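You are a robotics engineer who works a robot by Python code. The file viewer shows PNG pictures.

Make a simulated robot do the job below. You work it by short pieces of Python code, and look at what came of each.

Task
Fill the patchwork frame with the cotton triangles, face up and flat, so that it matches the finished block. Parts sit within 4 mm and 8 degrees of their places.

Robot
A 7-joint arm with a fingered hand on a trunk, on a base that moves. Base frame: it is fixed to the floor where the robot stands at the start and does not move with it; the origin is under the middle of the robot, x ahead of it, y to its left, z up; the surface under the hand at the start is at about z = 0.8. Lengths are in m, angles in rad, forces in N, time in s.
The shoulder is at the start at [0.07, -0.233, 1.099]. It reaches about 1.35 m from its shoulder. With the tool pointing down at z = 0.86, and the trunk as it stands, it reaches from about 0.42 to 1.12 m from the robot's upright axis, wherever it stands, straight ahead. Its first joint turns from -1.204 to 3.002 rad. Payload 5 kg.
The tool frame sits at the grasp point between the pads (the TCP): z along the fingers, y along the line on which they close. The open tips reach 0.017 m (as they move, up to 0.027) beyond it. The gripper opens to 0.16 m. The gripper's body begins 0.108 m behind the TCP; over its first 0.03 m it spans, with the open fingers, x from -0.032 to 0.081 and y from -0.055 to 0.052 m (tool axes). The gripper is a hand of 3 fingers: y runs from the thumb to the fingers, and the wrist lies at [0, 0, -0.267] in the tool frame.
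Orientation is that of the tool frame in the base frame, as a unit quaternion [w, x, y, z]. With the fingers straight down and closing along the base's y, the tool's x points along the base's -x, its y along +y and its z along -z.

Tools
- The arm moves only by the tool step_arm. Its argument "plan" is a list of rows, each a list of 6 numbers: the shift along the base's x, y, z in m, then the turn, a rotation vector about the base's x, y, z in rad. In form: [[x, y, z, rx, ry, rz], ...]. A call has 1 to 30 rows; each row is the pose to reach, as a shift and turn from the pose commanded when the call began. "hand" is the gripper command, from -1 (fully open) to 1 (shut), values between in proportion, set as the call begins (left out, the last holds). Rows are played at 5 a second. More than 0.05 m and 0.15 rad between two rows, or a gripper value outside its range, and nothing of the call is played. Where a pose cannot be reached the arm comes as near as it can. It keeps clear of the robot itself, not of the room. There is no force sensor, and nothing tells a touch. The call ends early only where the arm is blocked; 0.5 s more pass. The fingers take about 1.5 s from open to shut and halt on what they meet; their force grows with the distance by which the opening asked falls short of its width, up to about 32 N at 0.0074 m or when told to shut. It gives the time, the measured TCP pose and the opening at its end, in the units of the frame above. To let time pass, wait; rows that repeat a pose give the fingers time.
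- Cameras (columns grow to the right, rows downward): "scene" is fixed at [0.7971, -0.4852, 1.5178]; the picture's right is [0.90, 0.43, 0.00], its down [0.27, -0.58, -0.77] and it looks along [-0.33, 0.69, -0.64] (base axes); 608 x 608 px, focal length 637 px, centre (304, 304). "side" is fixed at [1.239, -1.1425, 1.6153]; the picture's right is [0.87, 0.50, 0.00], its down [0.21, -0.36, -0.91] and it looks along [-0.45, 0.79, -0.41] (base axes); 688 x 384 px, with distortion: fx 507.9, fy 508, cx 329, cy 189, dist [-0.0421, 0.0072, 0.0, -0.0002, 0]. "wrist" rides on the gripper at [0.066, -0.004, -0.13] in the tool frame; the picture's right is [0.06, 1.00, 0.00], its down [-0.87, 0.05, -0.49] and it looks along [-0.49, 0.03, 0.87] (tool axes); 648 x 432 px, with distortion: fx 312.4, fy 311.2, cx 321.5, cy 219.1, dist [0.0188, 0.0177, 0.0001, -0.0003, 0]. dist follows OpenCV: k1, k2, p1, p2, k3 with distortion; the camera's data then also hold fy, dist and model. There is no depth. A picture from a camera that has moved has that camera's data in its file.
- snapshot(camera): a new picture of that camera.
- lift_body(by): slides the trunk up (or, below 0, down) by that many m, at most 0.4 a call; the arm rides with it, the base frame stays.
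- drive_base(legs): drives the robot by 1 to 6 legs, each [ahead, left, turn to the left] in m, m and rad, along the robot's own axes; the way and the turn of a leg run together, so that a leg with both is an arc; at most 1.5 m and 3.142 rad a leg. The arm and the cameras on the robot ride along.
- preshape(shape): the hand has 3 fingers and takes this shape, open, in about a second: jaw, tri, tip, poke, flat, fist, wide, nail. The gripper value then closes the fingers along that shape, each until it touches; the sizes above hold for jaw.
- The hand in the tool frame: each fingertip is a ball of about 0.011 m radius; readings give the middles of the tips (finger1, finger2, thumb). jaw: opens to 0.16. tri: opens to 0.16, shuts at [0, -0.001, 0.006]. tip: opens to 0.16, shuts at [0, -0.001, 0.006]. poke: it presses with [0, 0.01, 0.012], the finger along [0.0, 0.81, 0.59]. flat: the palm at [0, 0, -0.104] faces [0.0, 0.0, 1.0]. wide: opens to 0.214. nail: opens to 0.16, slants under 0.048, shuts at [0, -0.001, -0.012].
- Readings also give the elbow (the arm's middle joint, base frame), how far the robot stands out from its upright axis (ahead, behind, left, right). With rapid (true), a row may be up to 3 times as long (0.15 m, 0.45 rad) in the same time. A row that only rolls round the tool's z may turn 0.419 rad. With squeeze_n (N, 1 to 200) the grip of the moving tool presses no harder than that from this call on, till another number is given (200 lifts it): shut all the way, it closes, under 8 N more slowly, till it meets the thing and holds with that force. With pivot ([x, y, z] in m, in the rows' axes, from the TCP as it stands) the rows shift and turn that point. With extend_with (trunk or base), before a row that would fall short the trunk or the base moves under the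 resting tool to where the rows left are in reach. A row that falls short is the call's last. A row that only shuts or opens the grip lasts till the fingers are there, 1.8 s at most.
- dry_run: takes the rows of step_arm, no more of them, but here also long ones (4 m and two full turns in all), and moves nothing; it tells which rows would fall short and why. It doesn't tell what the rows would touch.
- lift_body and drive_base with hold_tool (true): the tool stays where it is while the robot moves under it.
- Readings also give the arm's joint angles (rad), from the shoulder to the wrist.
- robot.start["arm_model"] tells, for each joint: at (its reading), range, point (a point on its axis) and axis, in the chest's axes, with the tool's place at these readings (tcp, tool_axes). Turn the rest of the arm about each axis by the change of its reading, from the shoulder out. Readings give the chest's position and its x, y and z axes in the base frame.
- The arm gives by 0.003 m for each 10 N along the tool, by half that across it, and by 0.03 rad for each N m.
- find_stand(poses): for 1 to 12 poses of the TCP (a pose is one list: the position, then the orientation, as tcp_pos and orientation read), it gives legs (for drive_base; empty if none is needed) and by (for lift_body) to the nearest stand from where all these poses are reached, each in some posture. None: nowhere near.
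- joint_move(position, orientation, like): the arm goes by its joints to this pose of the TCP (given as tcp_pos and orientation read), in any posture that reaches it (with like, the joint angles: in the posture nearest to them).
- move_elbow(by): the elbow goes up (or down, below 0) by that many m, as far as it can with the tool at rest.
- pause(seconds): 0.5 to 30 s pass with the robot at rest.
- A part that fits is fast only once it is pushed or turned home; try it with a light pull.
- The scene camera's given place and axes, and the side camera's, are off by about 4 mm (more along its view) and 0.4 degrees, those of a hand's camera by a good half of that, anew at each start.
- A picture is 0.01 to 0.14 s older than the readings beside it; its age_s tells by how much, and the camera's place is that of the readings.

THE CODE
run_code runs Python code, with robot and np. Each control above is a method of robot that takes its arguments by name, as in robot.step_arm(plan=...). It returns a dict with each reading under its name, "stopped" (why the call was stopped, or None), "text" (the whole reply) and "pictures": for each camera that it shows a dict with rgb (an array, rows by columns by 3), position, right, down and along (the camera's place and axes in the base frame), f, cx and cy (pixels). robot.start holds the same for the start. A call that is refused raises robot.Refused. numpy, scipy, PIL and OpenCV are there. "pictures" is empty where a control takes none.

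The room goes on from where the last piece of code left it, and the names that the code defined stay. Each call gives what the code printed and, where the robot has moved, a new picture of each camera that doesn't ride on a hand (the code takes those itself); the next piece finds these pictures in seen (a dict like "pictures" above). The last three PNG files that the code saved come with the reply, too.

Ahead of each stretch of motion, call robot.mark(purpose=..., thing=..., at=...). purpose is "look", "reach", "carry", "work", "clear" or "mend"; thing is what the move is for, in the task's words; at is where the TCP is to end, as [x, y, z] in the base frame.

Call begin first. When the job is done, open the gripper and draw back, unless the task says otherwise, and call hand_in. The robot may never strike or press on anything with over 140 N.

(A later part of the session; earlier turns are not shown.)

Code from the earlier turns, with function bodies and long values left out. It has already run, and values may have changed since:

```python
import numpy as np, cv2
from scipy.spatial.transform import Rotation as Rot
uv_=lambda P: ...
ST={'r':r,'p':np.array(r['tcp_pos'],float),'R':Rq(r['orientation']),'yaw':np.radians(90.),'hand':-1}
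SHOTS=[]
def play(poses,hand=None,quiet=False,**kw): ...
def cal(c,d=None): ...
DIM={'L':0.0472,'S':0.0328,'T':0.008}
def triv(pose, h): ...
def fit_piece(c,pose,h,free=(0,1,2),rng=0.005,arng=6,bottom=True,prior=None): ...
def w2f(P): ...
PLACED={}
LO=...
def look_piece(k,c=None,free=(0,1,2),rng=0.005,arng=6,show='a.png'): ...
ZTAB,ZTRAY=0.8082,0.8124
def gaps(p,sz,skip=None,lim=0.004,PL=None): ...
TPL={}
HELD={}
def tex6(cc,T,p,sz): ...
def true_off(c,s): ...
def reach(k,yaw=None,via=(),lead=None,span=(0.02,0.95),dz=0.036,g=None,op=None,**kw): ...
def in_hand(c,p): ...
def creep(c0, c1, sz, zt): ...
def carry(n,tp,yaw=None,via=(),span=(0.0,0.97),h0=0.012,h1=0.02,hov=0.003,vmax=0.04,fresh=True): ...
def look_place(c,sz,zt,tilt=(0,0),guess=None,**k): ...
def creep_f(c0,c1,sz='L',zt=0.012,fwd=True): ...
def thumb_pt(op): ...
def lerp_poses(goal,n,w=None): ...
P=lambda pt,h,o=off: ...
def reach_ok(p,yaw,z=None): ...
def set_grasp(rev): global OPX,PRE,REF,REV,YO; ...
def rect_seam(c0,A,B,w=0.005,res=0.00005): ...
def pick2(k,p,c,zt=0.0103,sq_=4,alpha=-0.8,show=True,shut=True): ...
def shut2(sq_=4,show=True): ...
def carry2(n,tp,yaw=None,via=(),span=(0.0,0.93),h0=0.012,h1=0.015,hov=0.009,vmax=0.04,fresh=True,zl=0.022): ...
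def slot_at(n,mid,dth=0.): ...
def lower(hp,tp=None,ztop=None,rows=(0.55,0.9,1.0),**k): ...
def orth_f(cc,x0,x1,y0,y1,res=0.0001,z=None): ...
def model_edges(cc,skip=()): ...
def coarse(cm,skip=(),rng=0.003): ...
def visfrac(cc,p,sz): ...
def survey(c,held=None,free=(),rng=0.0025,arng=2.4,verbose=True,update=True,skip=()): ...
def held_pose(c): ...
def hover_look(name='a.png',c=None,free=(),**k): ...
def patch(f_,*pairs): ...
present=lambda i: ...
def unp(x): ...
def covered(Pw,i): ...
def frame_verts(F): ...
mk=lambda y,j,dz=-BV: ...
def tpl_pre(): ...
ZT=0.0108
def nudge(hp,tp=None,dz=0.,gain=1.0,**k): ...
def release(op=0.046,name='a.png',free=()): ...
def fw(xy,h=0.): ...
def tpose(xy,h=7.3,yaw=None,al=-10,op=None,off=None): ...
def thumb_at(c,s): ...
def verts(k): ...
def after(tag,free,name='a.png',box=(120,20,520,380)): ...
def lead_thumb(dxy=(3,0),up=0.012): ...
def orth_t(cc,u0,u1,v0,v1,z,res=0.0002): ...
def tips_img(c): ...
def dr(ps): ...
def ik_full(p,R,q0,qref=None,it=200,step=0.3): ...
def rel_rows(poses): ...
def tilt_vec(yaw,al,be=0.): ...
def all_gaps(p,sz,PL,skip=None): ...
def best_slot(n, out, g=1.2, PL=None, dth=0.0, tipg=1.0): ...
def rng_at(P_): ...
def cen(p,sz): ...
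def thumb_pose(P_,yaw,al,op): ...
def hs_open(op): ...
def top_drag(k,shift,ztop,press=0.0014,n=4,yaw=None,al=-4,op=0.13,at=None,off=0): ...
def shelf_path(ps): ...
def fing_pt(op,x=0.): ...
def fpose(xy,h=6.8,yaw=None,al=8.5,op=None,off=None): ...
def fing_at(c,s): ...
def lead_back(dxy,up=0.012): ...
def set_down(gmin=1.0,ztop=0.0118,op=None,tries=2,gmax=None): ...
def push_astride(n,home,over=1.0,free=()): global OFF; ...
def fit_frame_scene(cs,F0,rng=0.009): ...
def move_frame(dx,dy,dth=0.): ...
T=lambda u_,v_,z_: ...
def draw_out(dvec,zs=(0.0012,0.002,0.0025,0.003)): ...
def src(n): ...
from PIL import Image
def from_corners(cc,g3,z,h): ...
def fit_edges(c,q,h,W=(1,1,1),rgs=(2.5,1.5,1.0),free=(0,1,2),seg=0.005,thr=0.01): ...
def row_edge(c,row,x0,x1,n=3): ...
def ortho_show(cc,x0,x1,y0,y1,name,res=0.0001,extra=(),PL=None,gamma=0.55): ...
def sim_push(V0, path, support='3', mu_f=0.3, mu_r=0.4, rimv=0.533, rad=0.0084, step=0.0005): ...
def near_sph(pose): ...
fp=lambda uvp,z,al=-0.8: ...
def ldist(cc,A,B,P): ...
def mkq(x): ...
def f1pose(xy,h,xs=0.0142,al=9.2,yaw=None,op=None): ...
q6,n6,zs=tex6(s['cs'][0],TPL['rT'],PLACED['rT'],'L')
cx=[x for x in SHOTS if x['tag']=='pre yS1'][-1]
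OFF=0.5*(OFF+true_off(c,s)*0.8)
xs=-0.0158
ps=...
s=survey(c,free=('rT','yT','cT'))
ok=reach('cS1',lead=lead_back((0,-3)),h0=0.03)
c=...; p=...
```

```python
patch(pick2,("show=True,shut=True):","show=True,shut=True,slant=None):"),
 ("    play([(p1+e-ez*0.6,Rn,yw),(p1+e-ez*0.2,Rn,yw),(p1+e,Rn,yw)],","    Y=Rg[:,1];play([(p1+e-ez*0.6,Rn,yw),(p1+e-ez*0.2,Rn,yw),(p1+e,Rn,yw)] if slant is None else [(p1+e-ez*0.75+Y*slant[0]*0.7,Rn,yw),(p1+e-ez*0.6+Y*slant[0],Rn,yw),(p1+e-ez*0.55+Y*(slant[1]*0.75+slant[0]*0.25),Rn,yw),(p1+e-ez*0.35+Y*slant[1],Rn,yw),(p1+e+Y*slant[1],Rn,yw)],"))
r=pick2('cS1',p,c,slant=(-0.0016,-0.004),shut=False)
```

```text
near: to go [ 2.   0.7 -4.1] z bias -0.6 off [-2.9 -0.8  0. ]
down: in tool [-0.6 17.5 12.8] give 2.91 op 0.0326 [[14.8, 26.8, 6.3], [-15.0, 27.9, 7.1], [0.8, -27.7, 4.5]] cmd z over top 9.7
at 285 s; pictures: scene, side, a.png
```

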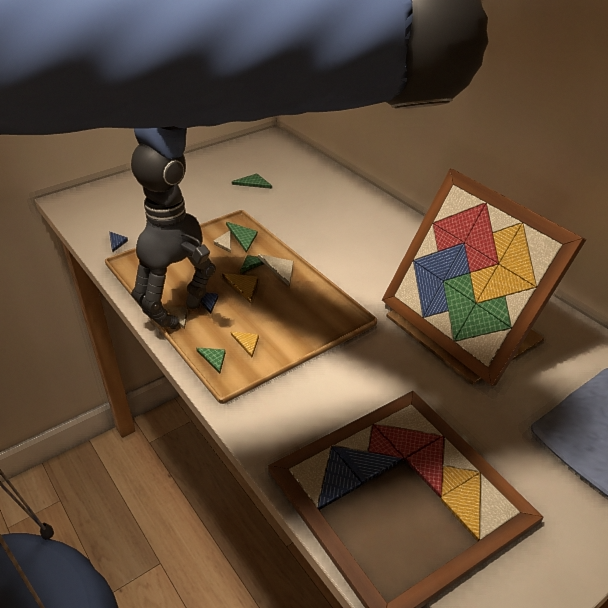

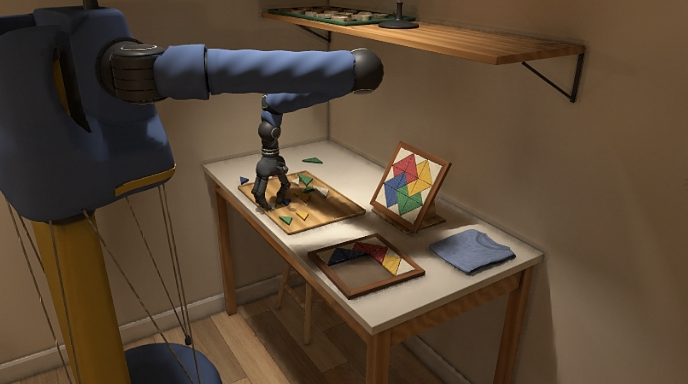

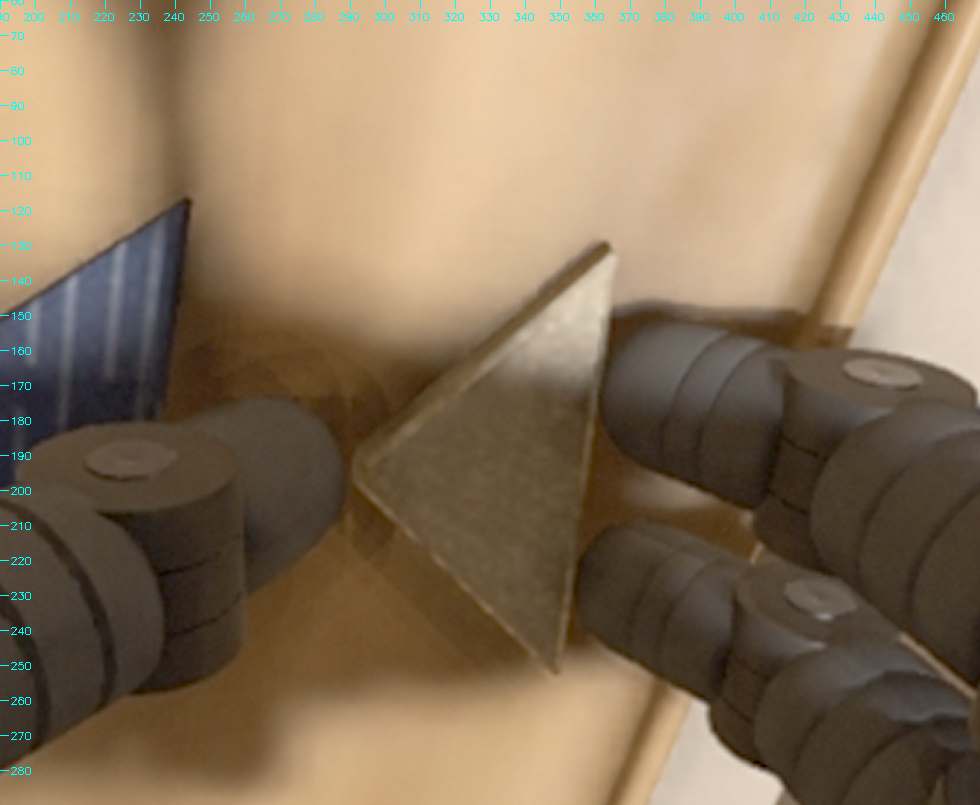

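```python
cd=HELD['down']
q,inf=fit_piece(cd,p,DIM['S'],rng=0.004,arng=5);print('piece',np.round([uv_(x)[:2] for x in triv(q,DIM['S'])[0]],4).tolist(),inf['mean'],np.round(in_hand(cd,q)*1e3,1))
for cx in (c,SHOTS[-2],cd):
    qb,inf=fit_piece(cx,LO['bS1'],DIM['S'],rng=0.004,arng=4);qc,_=fit_piece(cx,p,DIM['S'],rng=0.004,arng=5)
    print(cx['tag'],'bS1',np.round(uv_(qb[[0,1,3]]),4),inf['mean'],'cS1-bS1',np.round(uv_(qc[[0,1,3]]-qb[[0,1,3]])*1e3,1),'%.1f'%np.degrees(qc[2]),'tcp',np.round(uv_(cx['tcp']),4),np.round(uv_(cx['tcp_r']),4),'cmd',np.round(uv_(cx['cmd']),4),'tilt err (tool axes)',np.round(cx['cmdR'].T@Rot.from_matrix(cx['Rt']@cx['cmdR'].T).as_rotvec()*1e3,1))
for i in range(3): print(np.round(uv_(cd['tcp']+cd['Rt']@cd['tips'][i]),4))
Image.fromarray(orth_t(cal(cd),0.08,0.20,0.215,0.335,ZTRAY,0.00013)).save('b.png')
```

```text
piece [[0.1334, 0.2921], [0.1049, 0.2534], [0.1721, 0.2636]] [-0.1, -0.41, -0.11] [-0.2 17.1 12.4 -5.6]
pre cS1 bS1 [0.1322 0.3191 0.8124] [-0.13, -0.15, -0.03] cS1-bS1 [  7.2 -64.8   0. ] 70.9 tcp [0.1354 0.2698 0.8494] [0.1358 0.2705 0.8494] cmd [0.1368 0.2705 0.8484] tilt err (tool axes) [3.7 0.3 3.1]
near cS1 bS1 [0.1335 0.3182 0.8124] [-0.65, -0.18, -0.04] cS1-bS1 [  6.8 -64.1   0. ] 70.8 tcp [0.136  0.2688 0.8271] [0.1365 0.2693 0.8276] cmd [0.1369 0.271  0.8262] tilt err (tool axes) [ 0.5 -0.8 -0.1]
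down cS1 bS1 [0.1336 0.318  0.8124] [None, 0.0, -0.0] cS1-bS1 [  5.  -59.5   0. ] 70.7 tcp [0.1361 0.2755 0.8246] [0.1377 0.2756 0.8238] cmd [0.1377 0.2765 0.8221] tilt err (tool axes) [ 3.  -1.6 -2.8]
[0.1549 0.2513 0.8186]
[0.1256 0.2456 0.8178]
[0.1325 0.303  0.8198]
at 285 s; pictures: b.png
```

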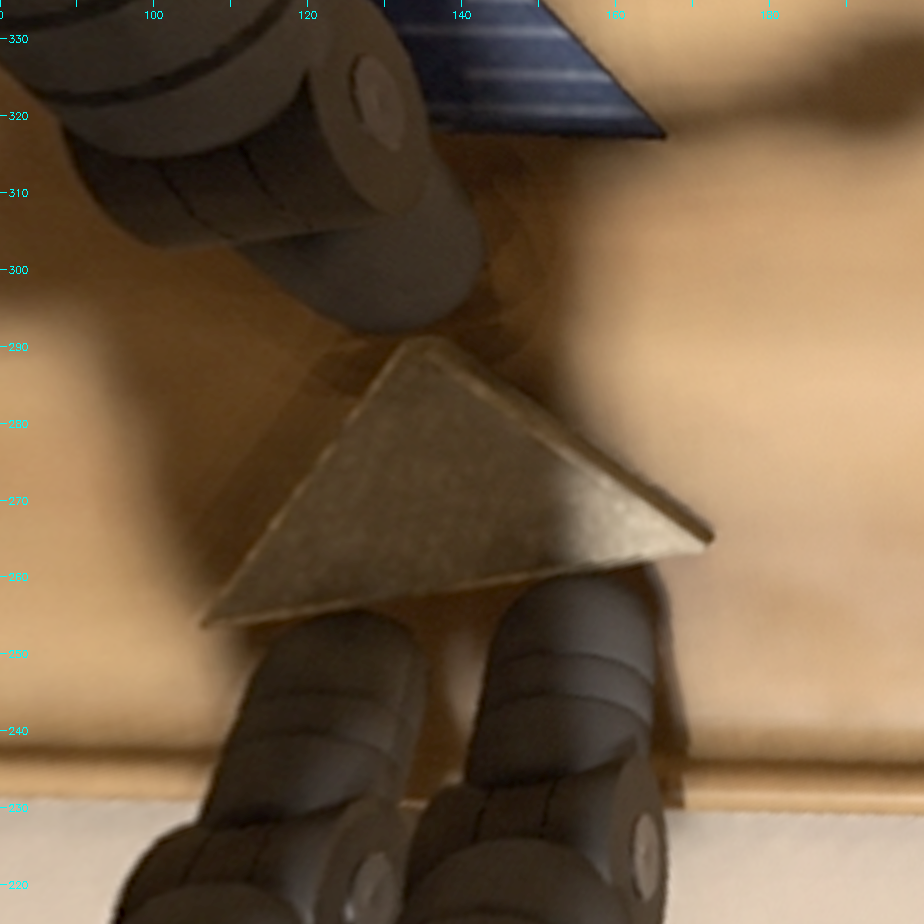

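```python
r=shut2();print(tips_img(HELD['shut']))
```

```text
shut 0.0289 (want 0.0287) [[14.7, 25.1, 5.9], [-15.1, 24.9, 5.8], [0.8, -26.9, 4.7]] in tool [ 2.7 20.3 13.8] t 285.7
(array([ 24.862 ,  24.2809, -26.9384]), np.float64(28.50985120565521))
at 286 s; pictures: scene, side, a.png
```

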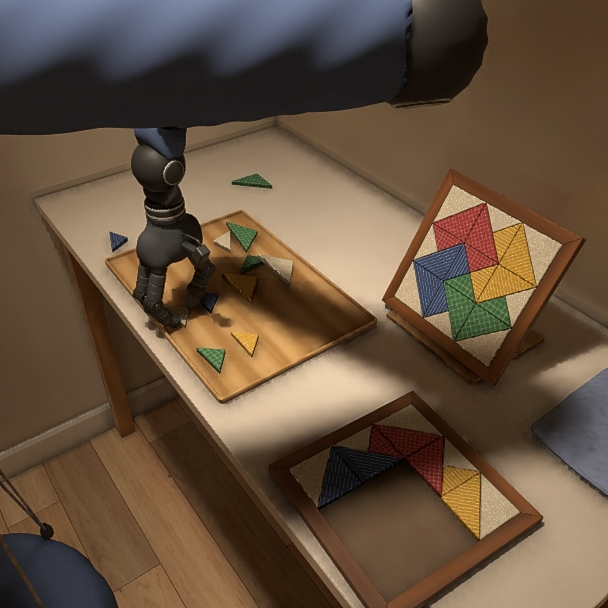

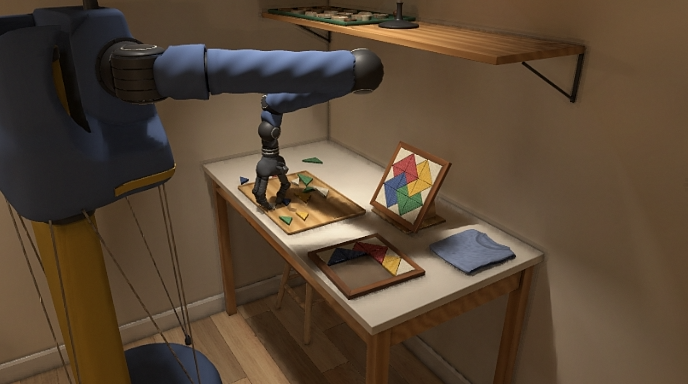

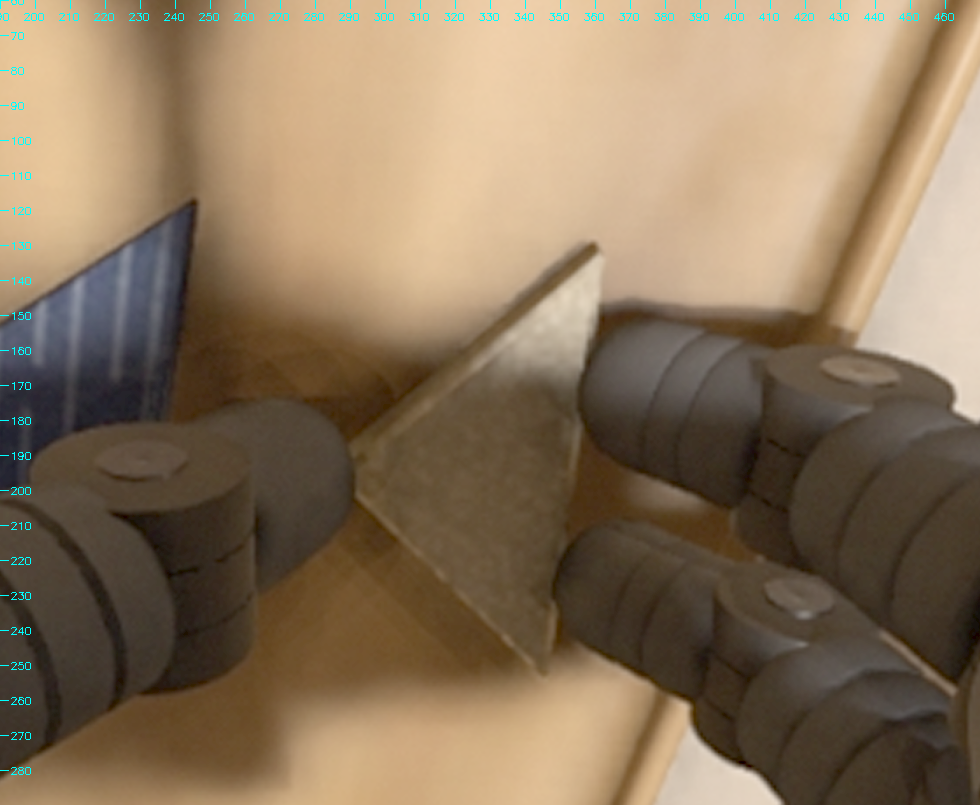

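```python
HELD['zt']=ZT
tp=slot_at('cR',(103.55,0.7));print(gaps(tp,'S'))
ok=carry2('cR',tp,yaw=np.radians(327.4),hov=0.008,h0=0.03,h1=0.02)
if ok: c,s,hp=hover_look()
```

```text
{'rimR': 1.57, 'yTR': 2.46}
lift opening 0.0273 creep (array([-0.83,  0.13,  2.  ]), 0.18)
yaw 251 -> 327
rows 18 block/wall clear [0.191, 0.434] z [0.851 0.855 0.859 0.862 0.85  0.845] zmax 0.863 shelf 0.083
t 291.2 tcp [0.7776, -0.0471, 0.8456] err mm [-0.5 -1.7  0.8] mrad [ 3. -0. -0.] open 0.0278 q [ 1.7   1.61 -2.04  1.92 -1.26 -0.14 -2.59] elb [ 0.87 -0.04  1.35] 
view [-0.3  0.8 -0.1] [-2.4 -0.3  2.5] rms 0.50 seen 8 | bBL moved(0.2,0.2,0.8°) v0.29 n0.86; yT moved(-0.3,-0.1,-0.6°) v0.53 n0.86
held ncc 0.67 in tool [ 0.3 16. ] edge-tex [-0.  -0.2] gaps {'rimR': 1.66} | off target (frame x,y) [-0.26 -3.36] -0.31° top over rim 20.6 cmd z 0.8448
at 291 s; pictures: scene, side, a.png
```

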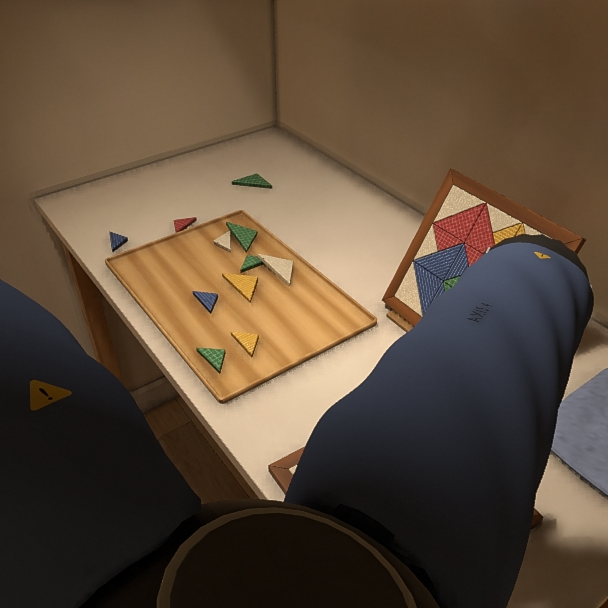

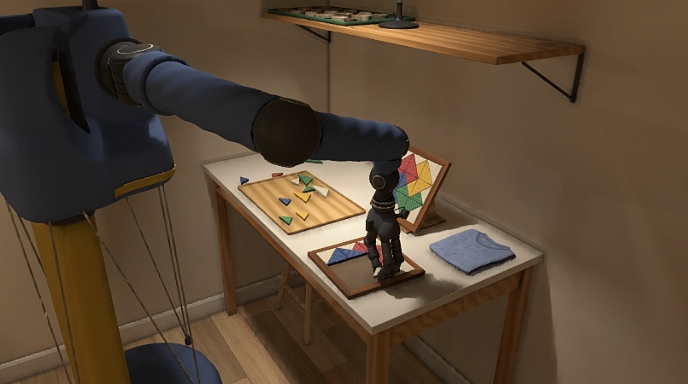

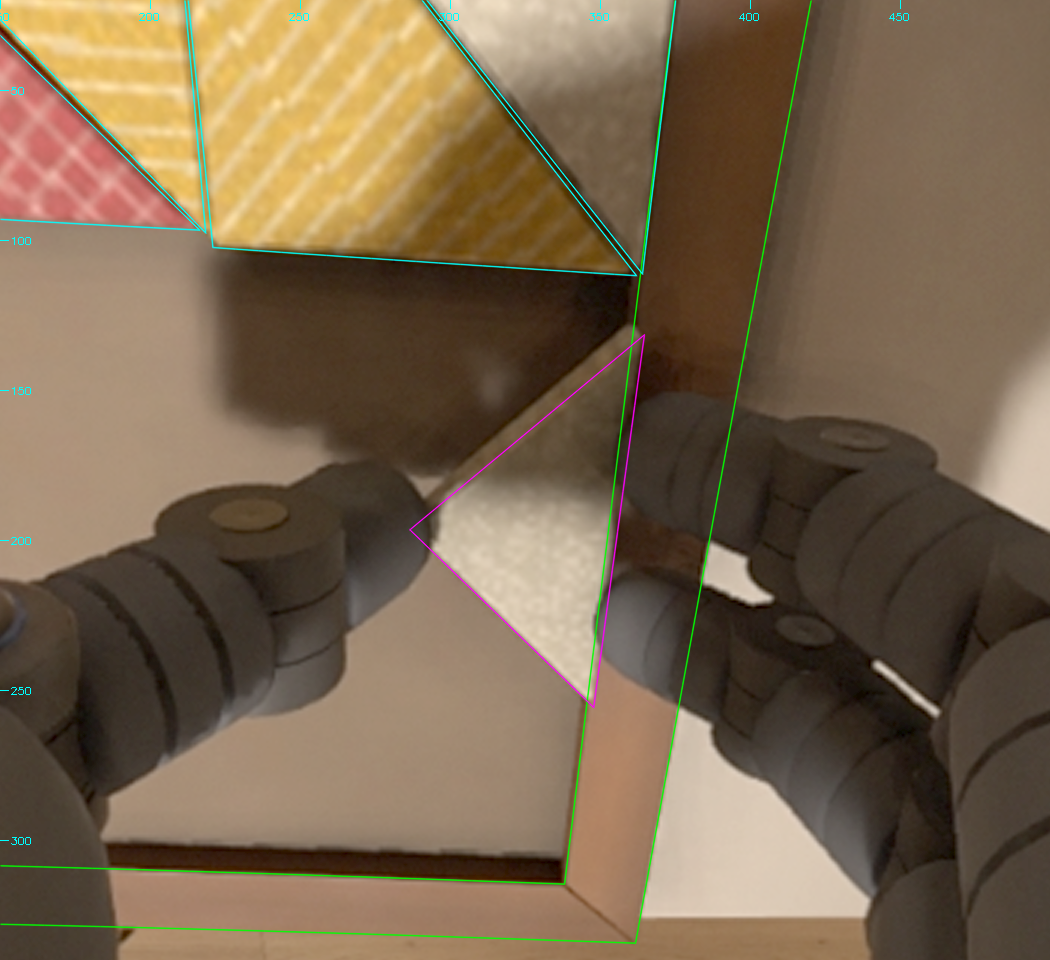

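```python
c,s=set_down(gmin=1.0,ztop=0.0122,op=0.038,gmax=1.2)
```

```text
opening 0.0278 t 291.9
view [0.3 2.4 0.2] [-0.7 -0.7  1.1] rms 0.45 seen 5 | 
held ncc 0.69 in tool [ 0.3 16. ] edge-tex [-0.1 -0.1] gaps {'rimR': 1.06, 'cTR': 3.1, 'yTR': 1.77} | off target (frame x,y) [0.37 0.62] -0.24° top over rim 11.2 cmd z 0.8364
view [0.3 2.3 0.2] [-0.5 -0.6  1.4] rms 0.33 seen 6 | *cR moved(-0.0,0.3,0.7°) v1.00 n0.78
   cR off nominal [-0.7  1.7] 0.5° {'rimR': 0.95, 'cTR': 2.9, 'yTR': 1.27}
opening 0.0357 t 292.9 landed - aimed (tool x,y) [ 0.32 -0.03] 0.74° ncc 0.78 | 6dof ncc 0.78 corner heights [ 0.1 -0.2  0. ]
  same camera: [ 0.24 -0.  ] [[69.9, 1.5], [104.2, -32.2], [103.6, 35.8]] off [-0.7 -1.6 -0.5]
at 293 s; pictures: scene, side, a.png
```

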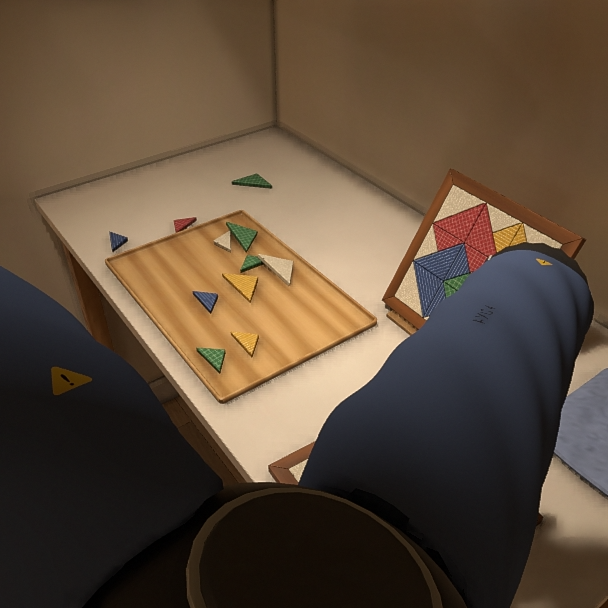

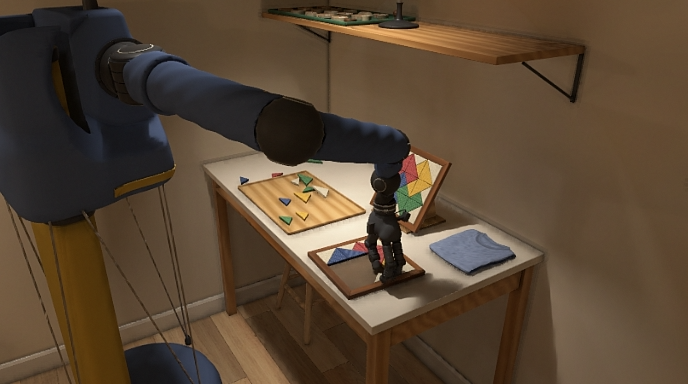

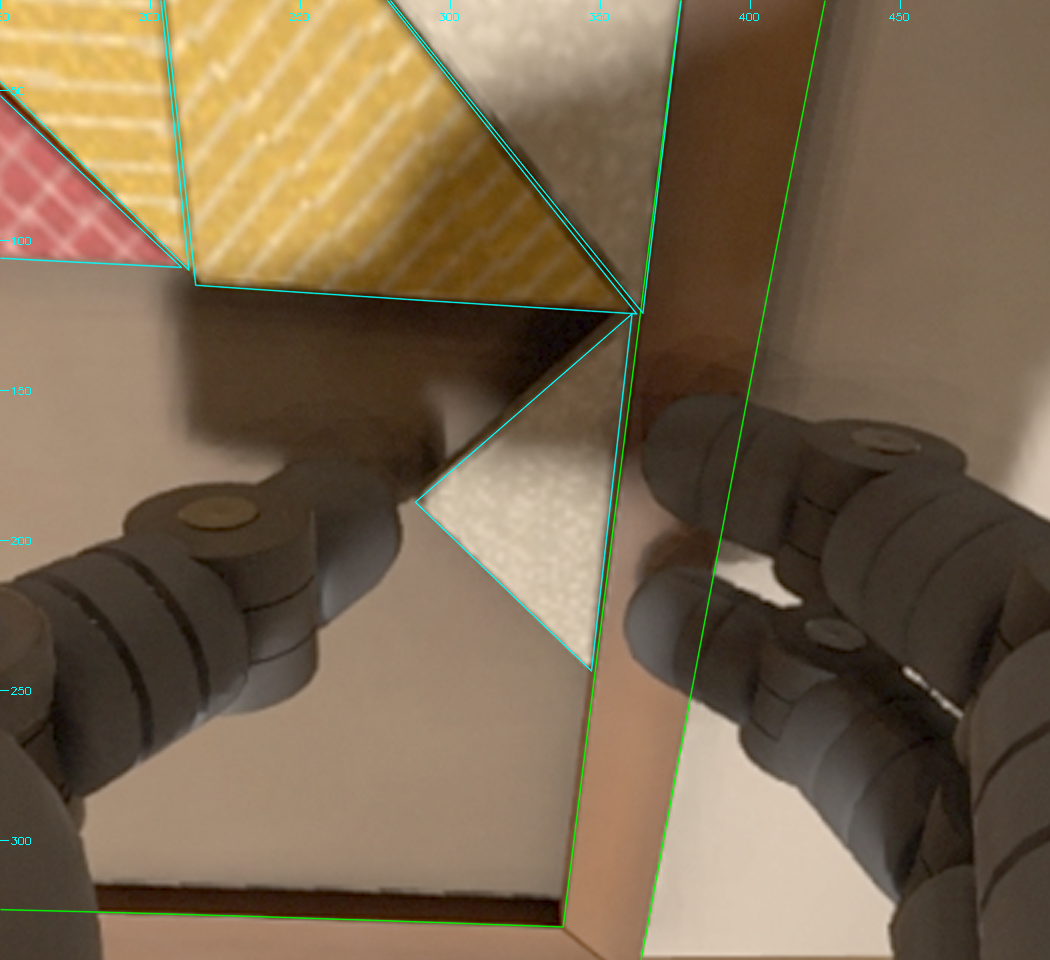

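```python
ok=reach('yL1',lead=lead_back((0,0)),h0=0.03)
if ok:
    p,c=look_piece('yL1')
    Image.fromarray(orth_t(cal(c),0.04,0.22,0.36,0.545,ZTRAY,0.0002)).save('b.png')
    print(np.round([uv_(x)[:2] for x in triv(p,DIM['L'])[0]],4))
```

```text
yaw 328 -> 241
rows 18 block/wall clear [0.132, 0.356] z [0.839 0.848 0.855 0.865 0.853 0.848] zmax 0.866 shelf 0.091
t 297.6 tcp [0.3131, 0.3029, 0.8489] err mm [1.1 0.7 0.5] mrad [ 0.  2. -3.] open 0.0489 q [ 1.57  0.62 -1.92  1.96 -1.24 -0.14 -0.07] elb [0.53 0.37 1.36] 
shelf 0.084
yL1 [0.3014 0.2810 61.4 deg z 0.8124 tilt 0.0 0.0] -> [0.3009 0.2819 61.4 deg z 0.8124 tilt 0.0 0.0] [8, 11, 8] 0.31 [0.15, 0.04, 0.01]
[[0.1338 0.4385]
 [0.0849 0.3906]
 [0.1817 0.3896]]
at 298 s; pictures: scene, side, a.png, b.png
```

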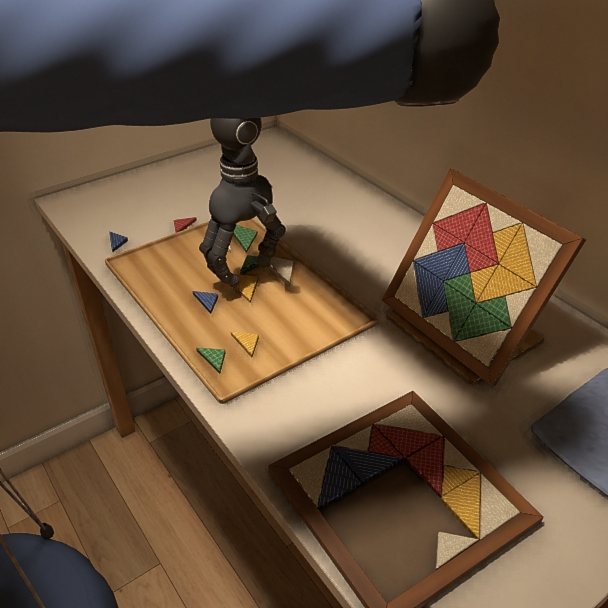

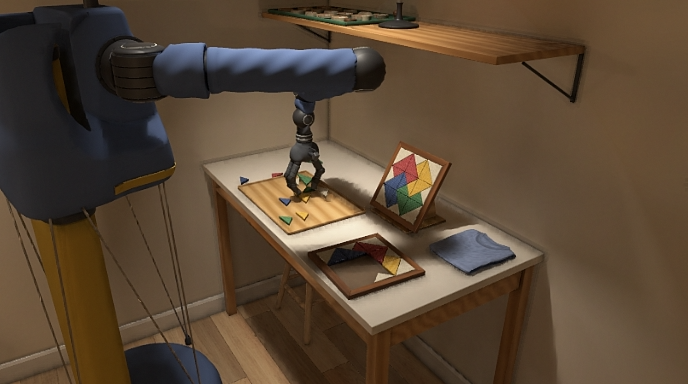

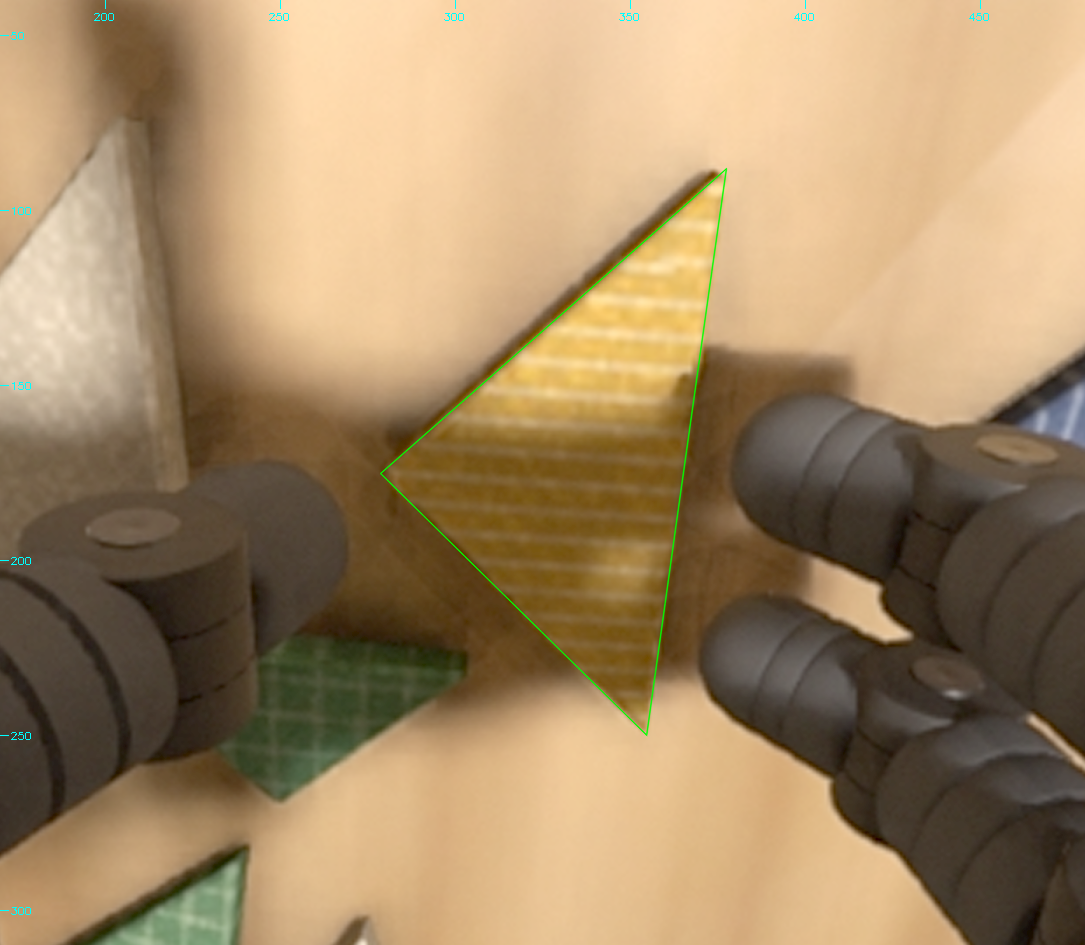

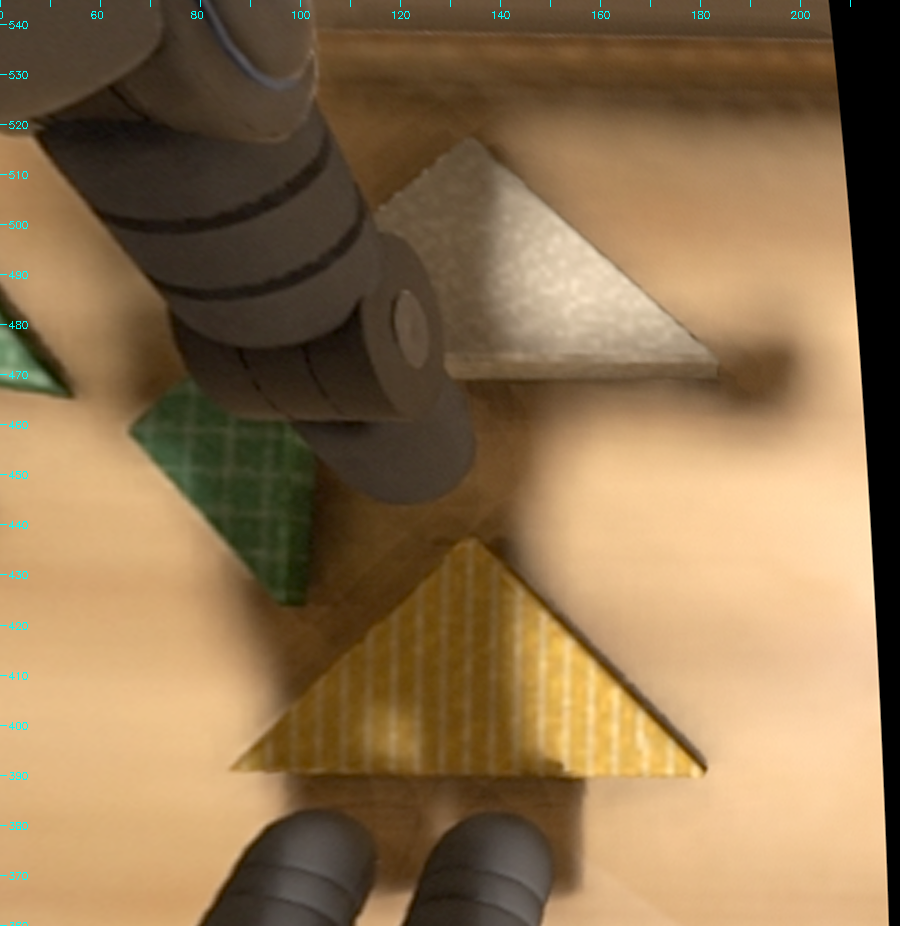

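```python
r=pick2('yL1',p,c)
if r: print(tips_img(HELD['shut']))
```

```text
near: to go [ 0.3 -0.4 -3.1] z bias -0.1 off [-0.8  0.9 -1. ]
down: in tool [ 0.2 23.5 11.9] give 1.76 op 0.0474 [[14.6, 35.2, 6.5], [-15.4, 34.8, 7.3], [0.6, -35.8, 4.9]] cmd z over top 11.1
shut 0.0424 (want 0.0431) [[14.8, 31.1, 6.0], [-14.9, 31.0, 5.6], [-0.4, -32.6, 3.9]] in tool [ 0.4 22.9 11.5] t 300.0
(array([ 31.8175,  31.4337, -33.4701]), np.float64(42.09573283890742))
at 300 s; pictures: scene, side, a.png
```

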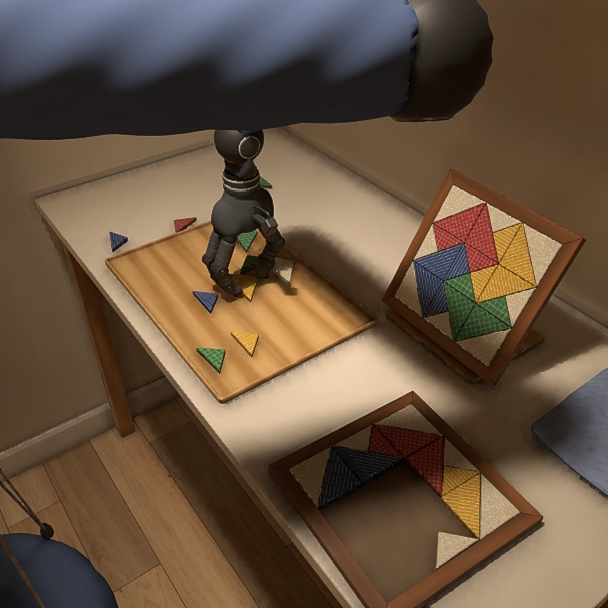

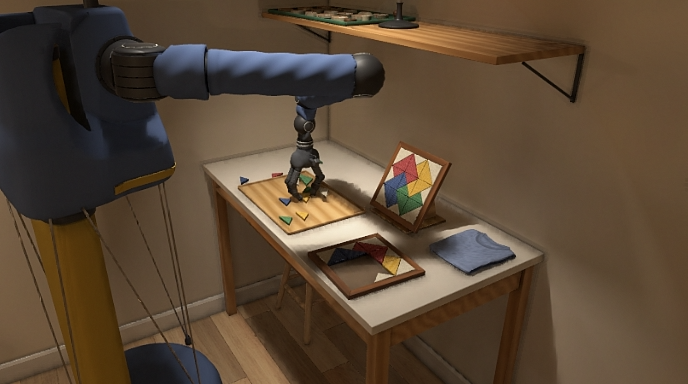

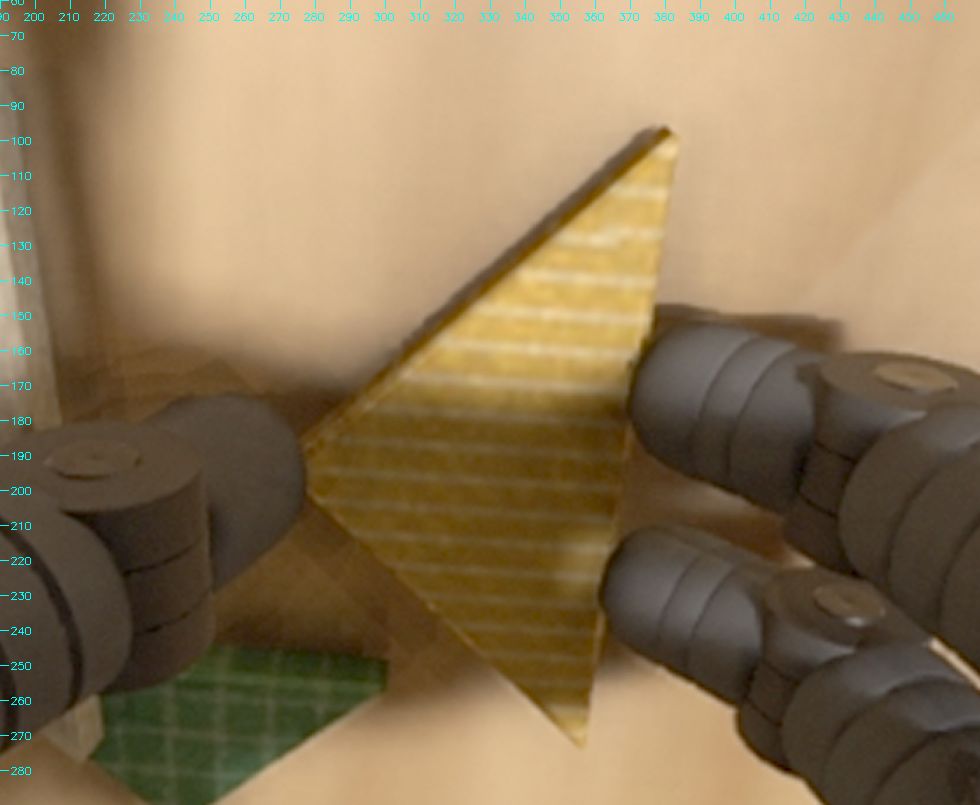

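```python
HELD['zt']=ZT
tp=best_slot('yR',(1,0.0),1.35)
ok=carry2('yR',tp,yaw=np.radians(282.4),hov=0.007,h0=0.025,h1=0.02)
if ok: c,s,hp=hover_look()
```

```text
yR target off nominal [-3.4 -0. ] {'yTR': 1.35, 'rT': 3.94, 'cR': 1.35}
lift opening 0.0408 creep (array([-0.09,  0.33,  0.56]), 0.09)
yaw 242 -> 282
rows 17 block/wall clear [0.132, 0.356] z [0.851 0.855 0.858 0.861 0.849 0.844] zmax 0.862 shelf 0.088
t 305.4 tcp [0.7566, -0.0109, 0.8456] err mm [ 1.7 -0.   1.8] mrad [ 4. -0. -2.] open 0.0407 q [ 1.62  1.53 -1.99  1.92 -1.24 -0.13 -1.73] elb [ 0.86 -0.    1.36] 
view [-0.3  1.6 -1.3] [-1.  -0.6  2.6] rms 0.78 seen 11 | 
held ncc 0.79 in tool [ 0.8 23. ] edge-tex [0.1 0.1] gaps {'yTR': 1.66, 'rT': 3.95, 'cR': 1.46} | off target (frame x,y) [-1.39 -0.47] -0.62° top over rim 19.4 cmd z 0.8438
at 305 s; pictures: scene, side, a.png
```

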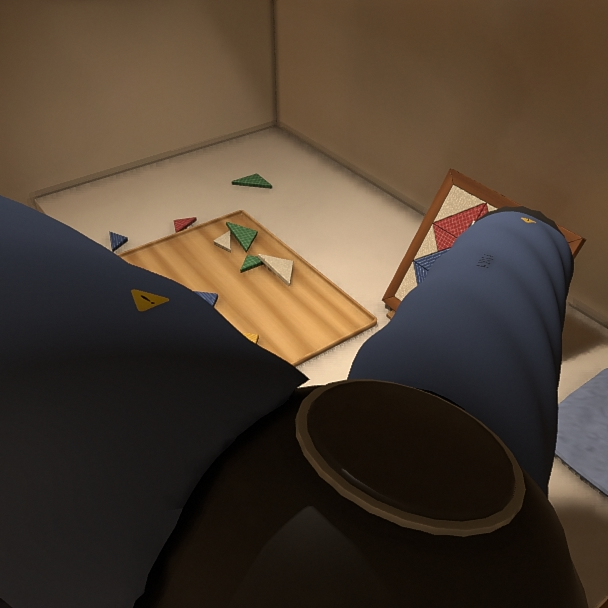

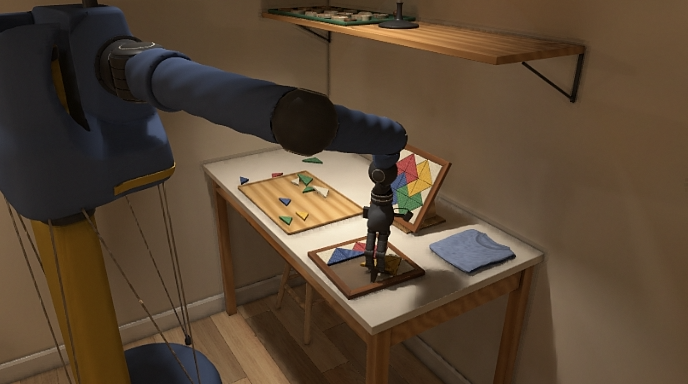

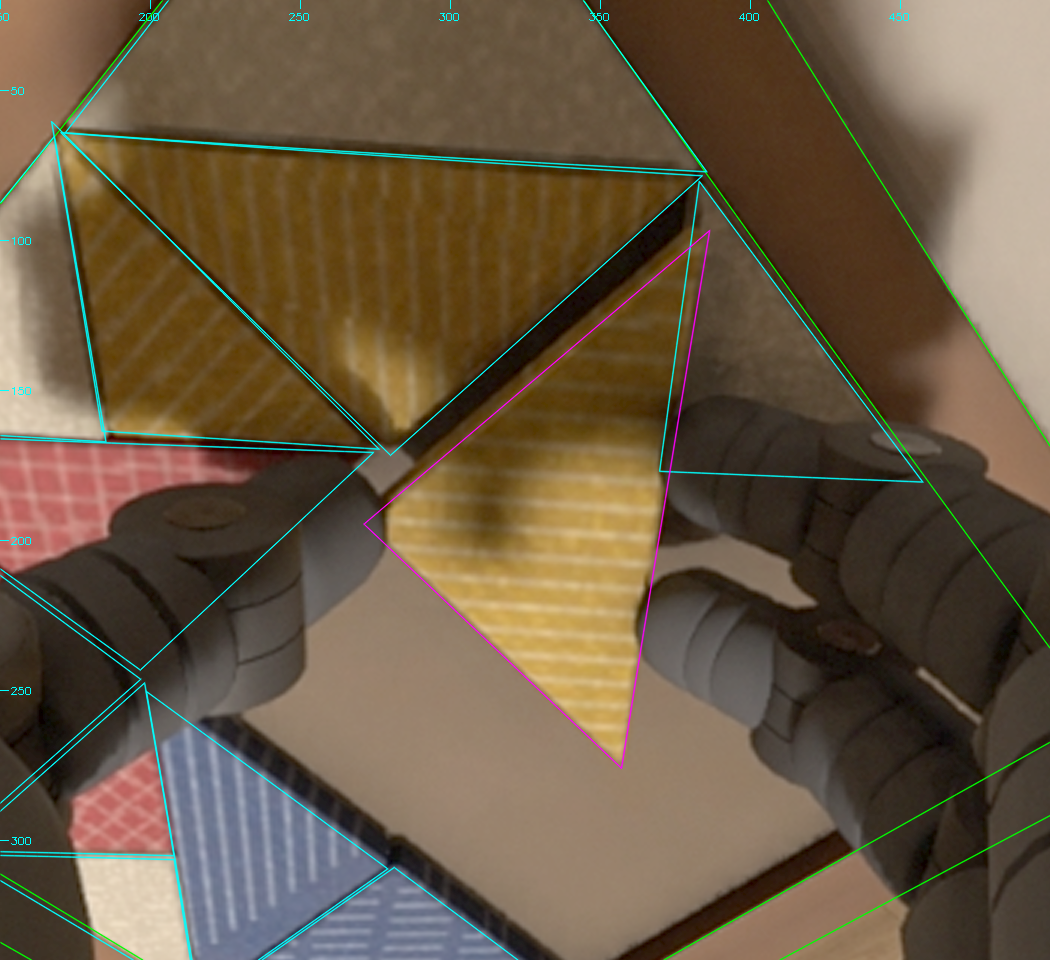

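```python
HELD['tp']=slot_at('yR',w2f(tp[:2])*1e3+[-0.4,-0.15])
c,s=set_down(gmin=1.0,ztop=0.0122,op=0.052)
```

```text
opening 0.0407 t 306.2
view [ 0.3  0.1 -1. ] [-2.1  1.1  0.9] rms 0.77 seen 10 | cLf moved(0.5,0.3,-0.7°) v0.31 n0.73
held ncc 0.80 in tool [ 0.8 22.9] edge-tex [0.2 0. ] gaps {'yTR': 1.41, 'rT': 3.66, 'cR': 1.92} | off target (frame x,y) [-0.45  0.29] -0.09° top over rim 12.9 cmd z 0.8366
view [0.6 0.8 0.1] [-0.9  0.5  2.5] rms 0.77 seen 10 | *yR moved(0.3,0.2,0.4°) v1.00 n0.82
   yR off nominal [-4.   0.4] 0.3° {'yTR': 0.95, 'rT': 3.62, 'cR': 2.2}
opening 0.0511 t 307.2 landed - aimed (tool x,y) [0.33 0.05] 0.41° ncc 0.82 | 6dof ncc 0.82 corner heights [-0.  0.  0.]
  same camera: [ 0.01 -0.07] [[31.4, 34.8], [31.7, -33.7], [99.8, 35.2]] off [-0.7  0.6 -0. ]
at 307 s; pictures: scene, side, a.png
```

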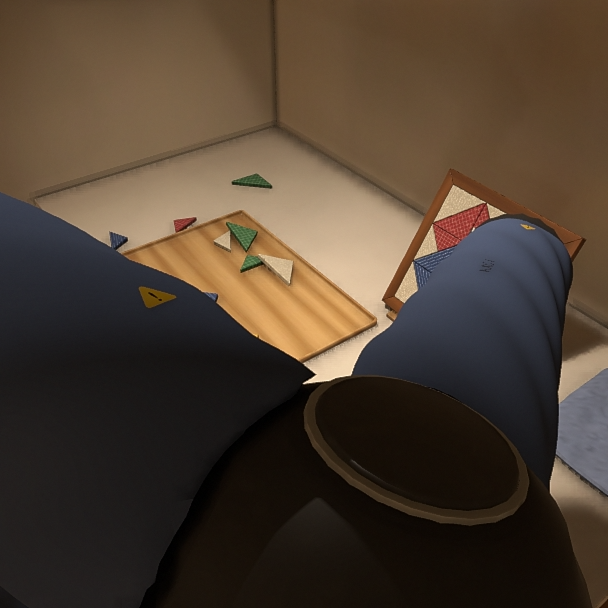

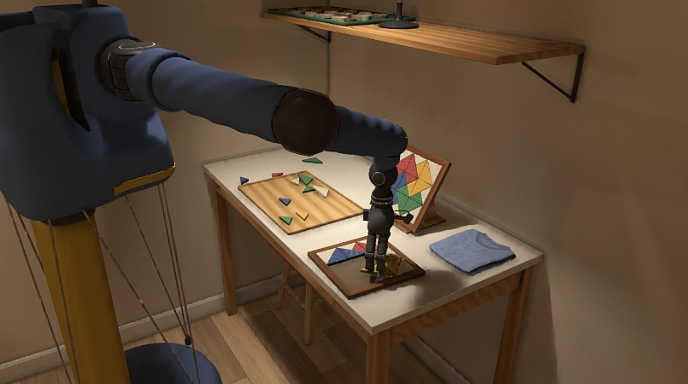

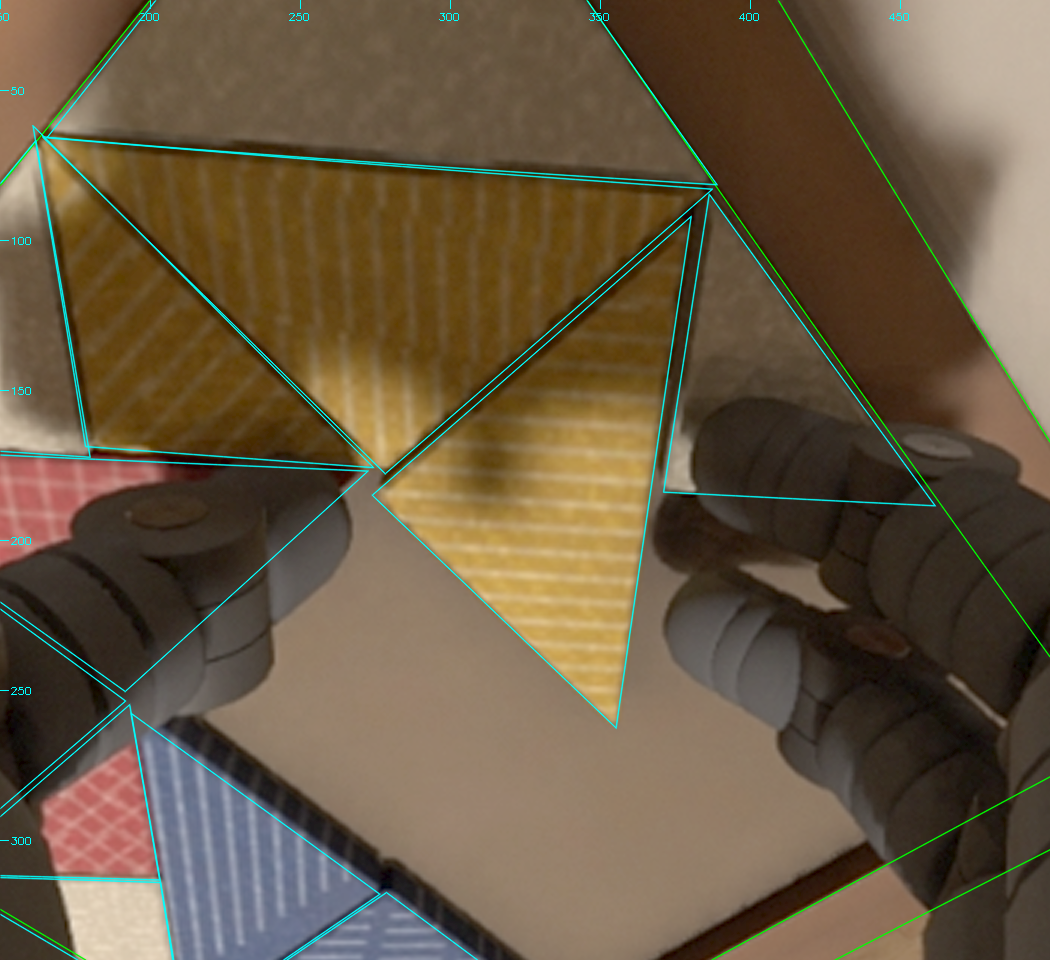

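```python
OFF=true_off(c,s)*0.8;print(thumb_at(c,s))
ps=[tpose((20,24),16.5,al=-5),tpose((18.5,17),10),tpose((20.5,16.5),7.3),tpose((24.5,17),7.3),tpose((27.7,17.6),7.3)]
robot.mark(purpose='work',thing='large yellow triangle: push it home',at=[float(x) for x in ps[-1][0]])
r=play(ps,quiet=True)
PLACED['yR'][:2]+=(fw((4.5,0.4))-fw((0,0)))[:2]
c,s=after('push yR',('yR','cR'))
```

```text
[23.  43.5 17.2]
view [0.6 1.1 0.3] [-0.6  0.2  2.4] rms 0.63 seen 10 | *cR moved(1.1,-0.1,-0.3°) v1.00 n0.69; *yR moved(0.2,0.1,-0.2°) v1.00 n0.73
   yR off nominal [0.7 0.9] 0.1° {'rimR': 1.67, 'cTR': 2.24, 'yTR': 0.67, 'cR': 0.08}
   cR off nominal [0.4 1.7] 0.2° {'rimR': 0.0, 'cTR': 2.72, 'yTR': 1.99, 'yR': 0.08}
thumb [27.1 17.3  8.2] fingers [ 79.4 -33.8  19.7] off [-1.1  0.6  0.8] [[14.8, 36.9, 6.3], [-14.6, 37.3, 7.6], [-0.7, -38.2, 5.3]] t 308.6
   yR [[36.1, 35.4], [36.2, -33.1], [104.6, 35.5]]
   cR [[71.0, 1.6], [105.1, -32.3], [104.9, 35.7]]
at 309 s; pictures: scene, side, a.png
```

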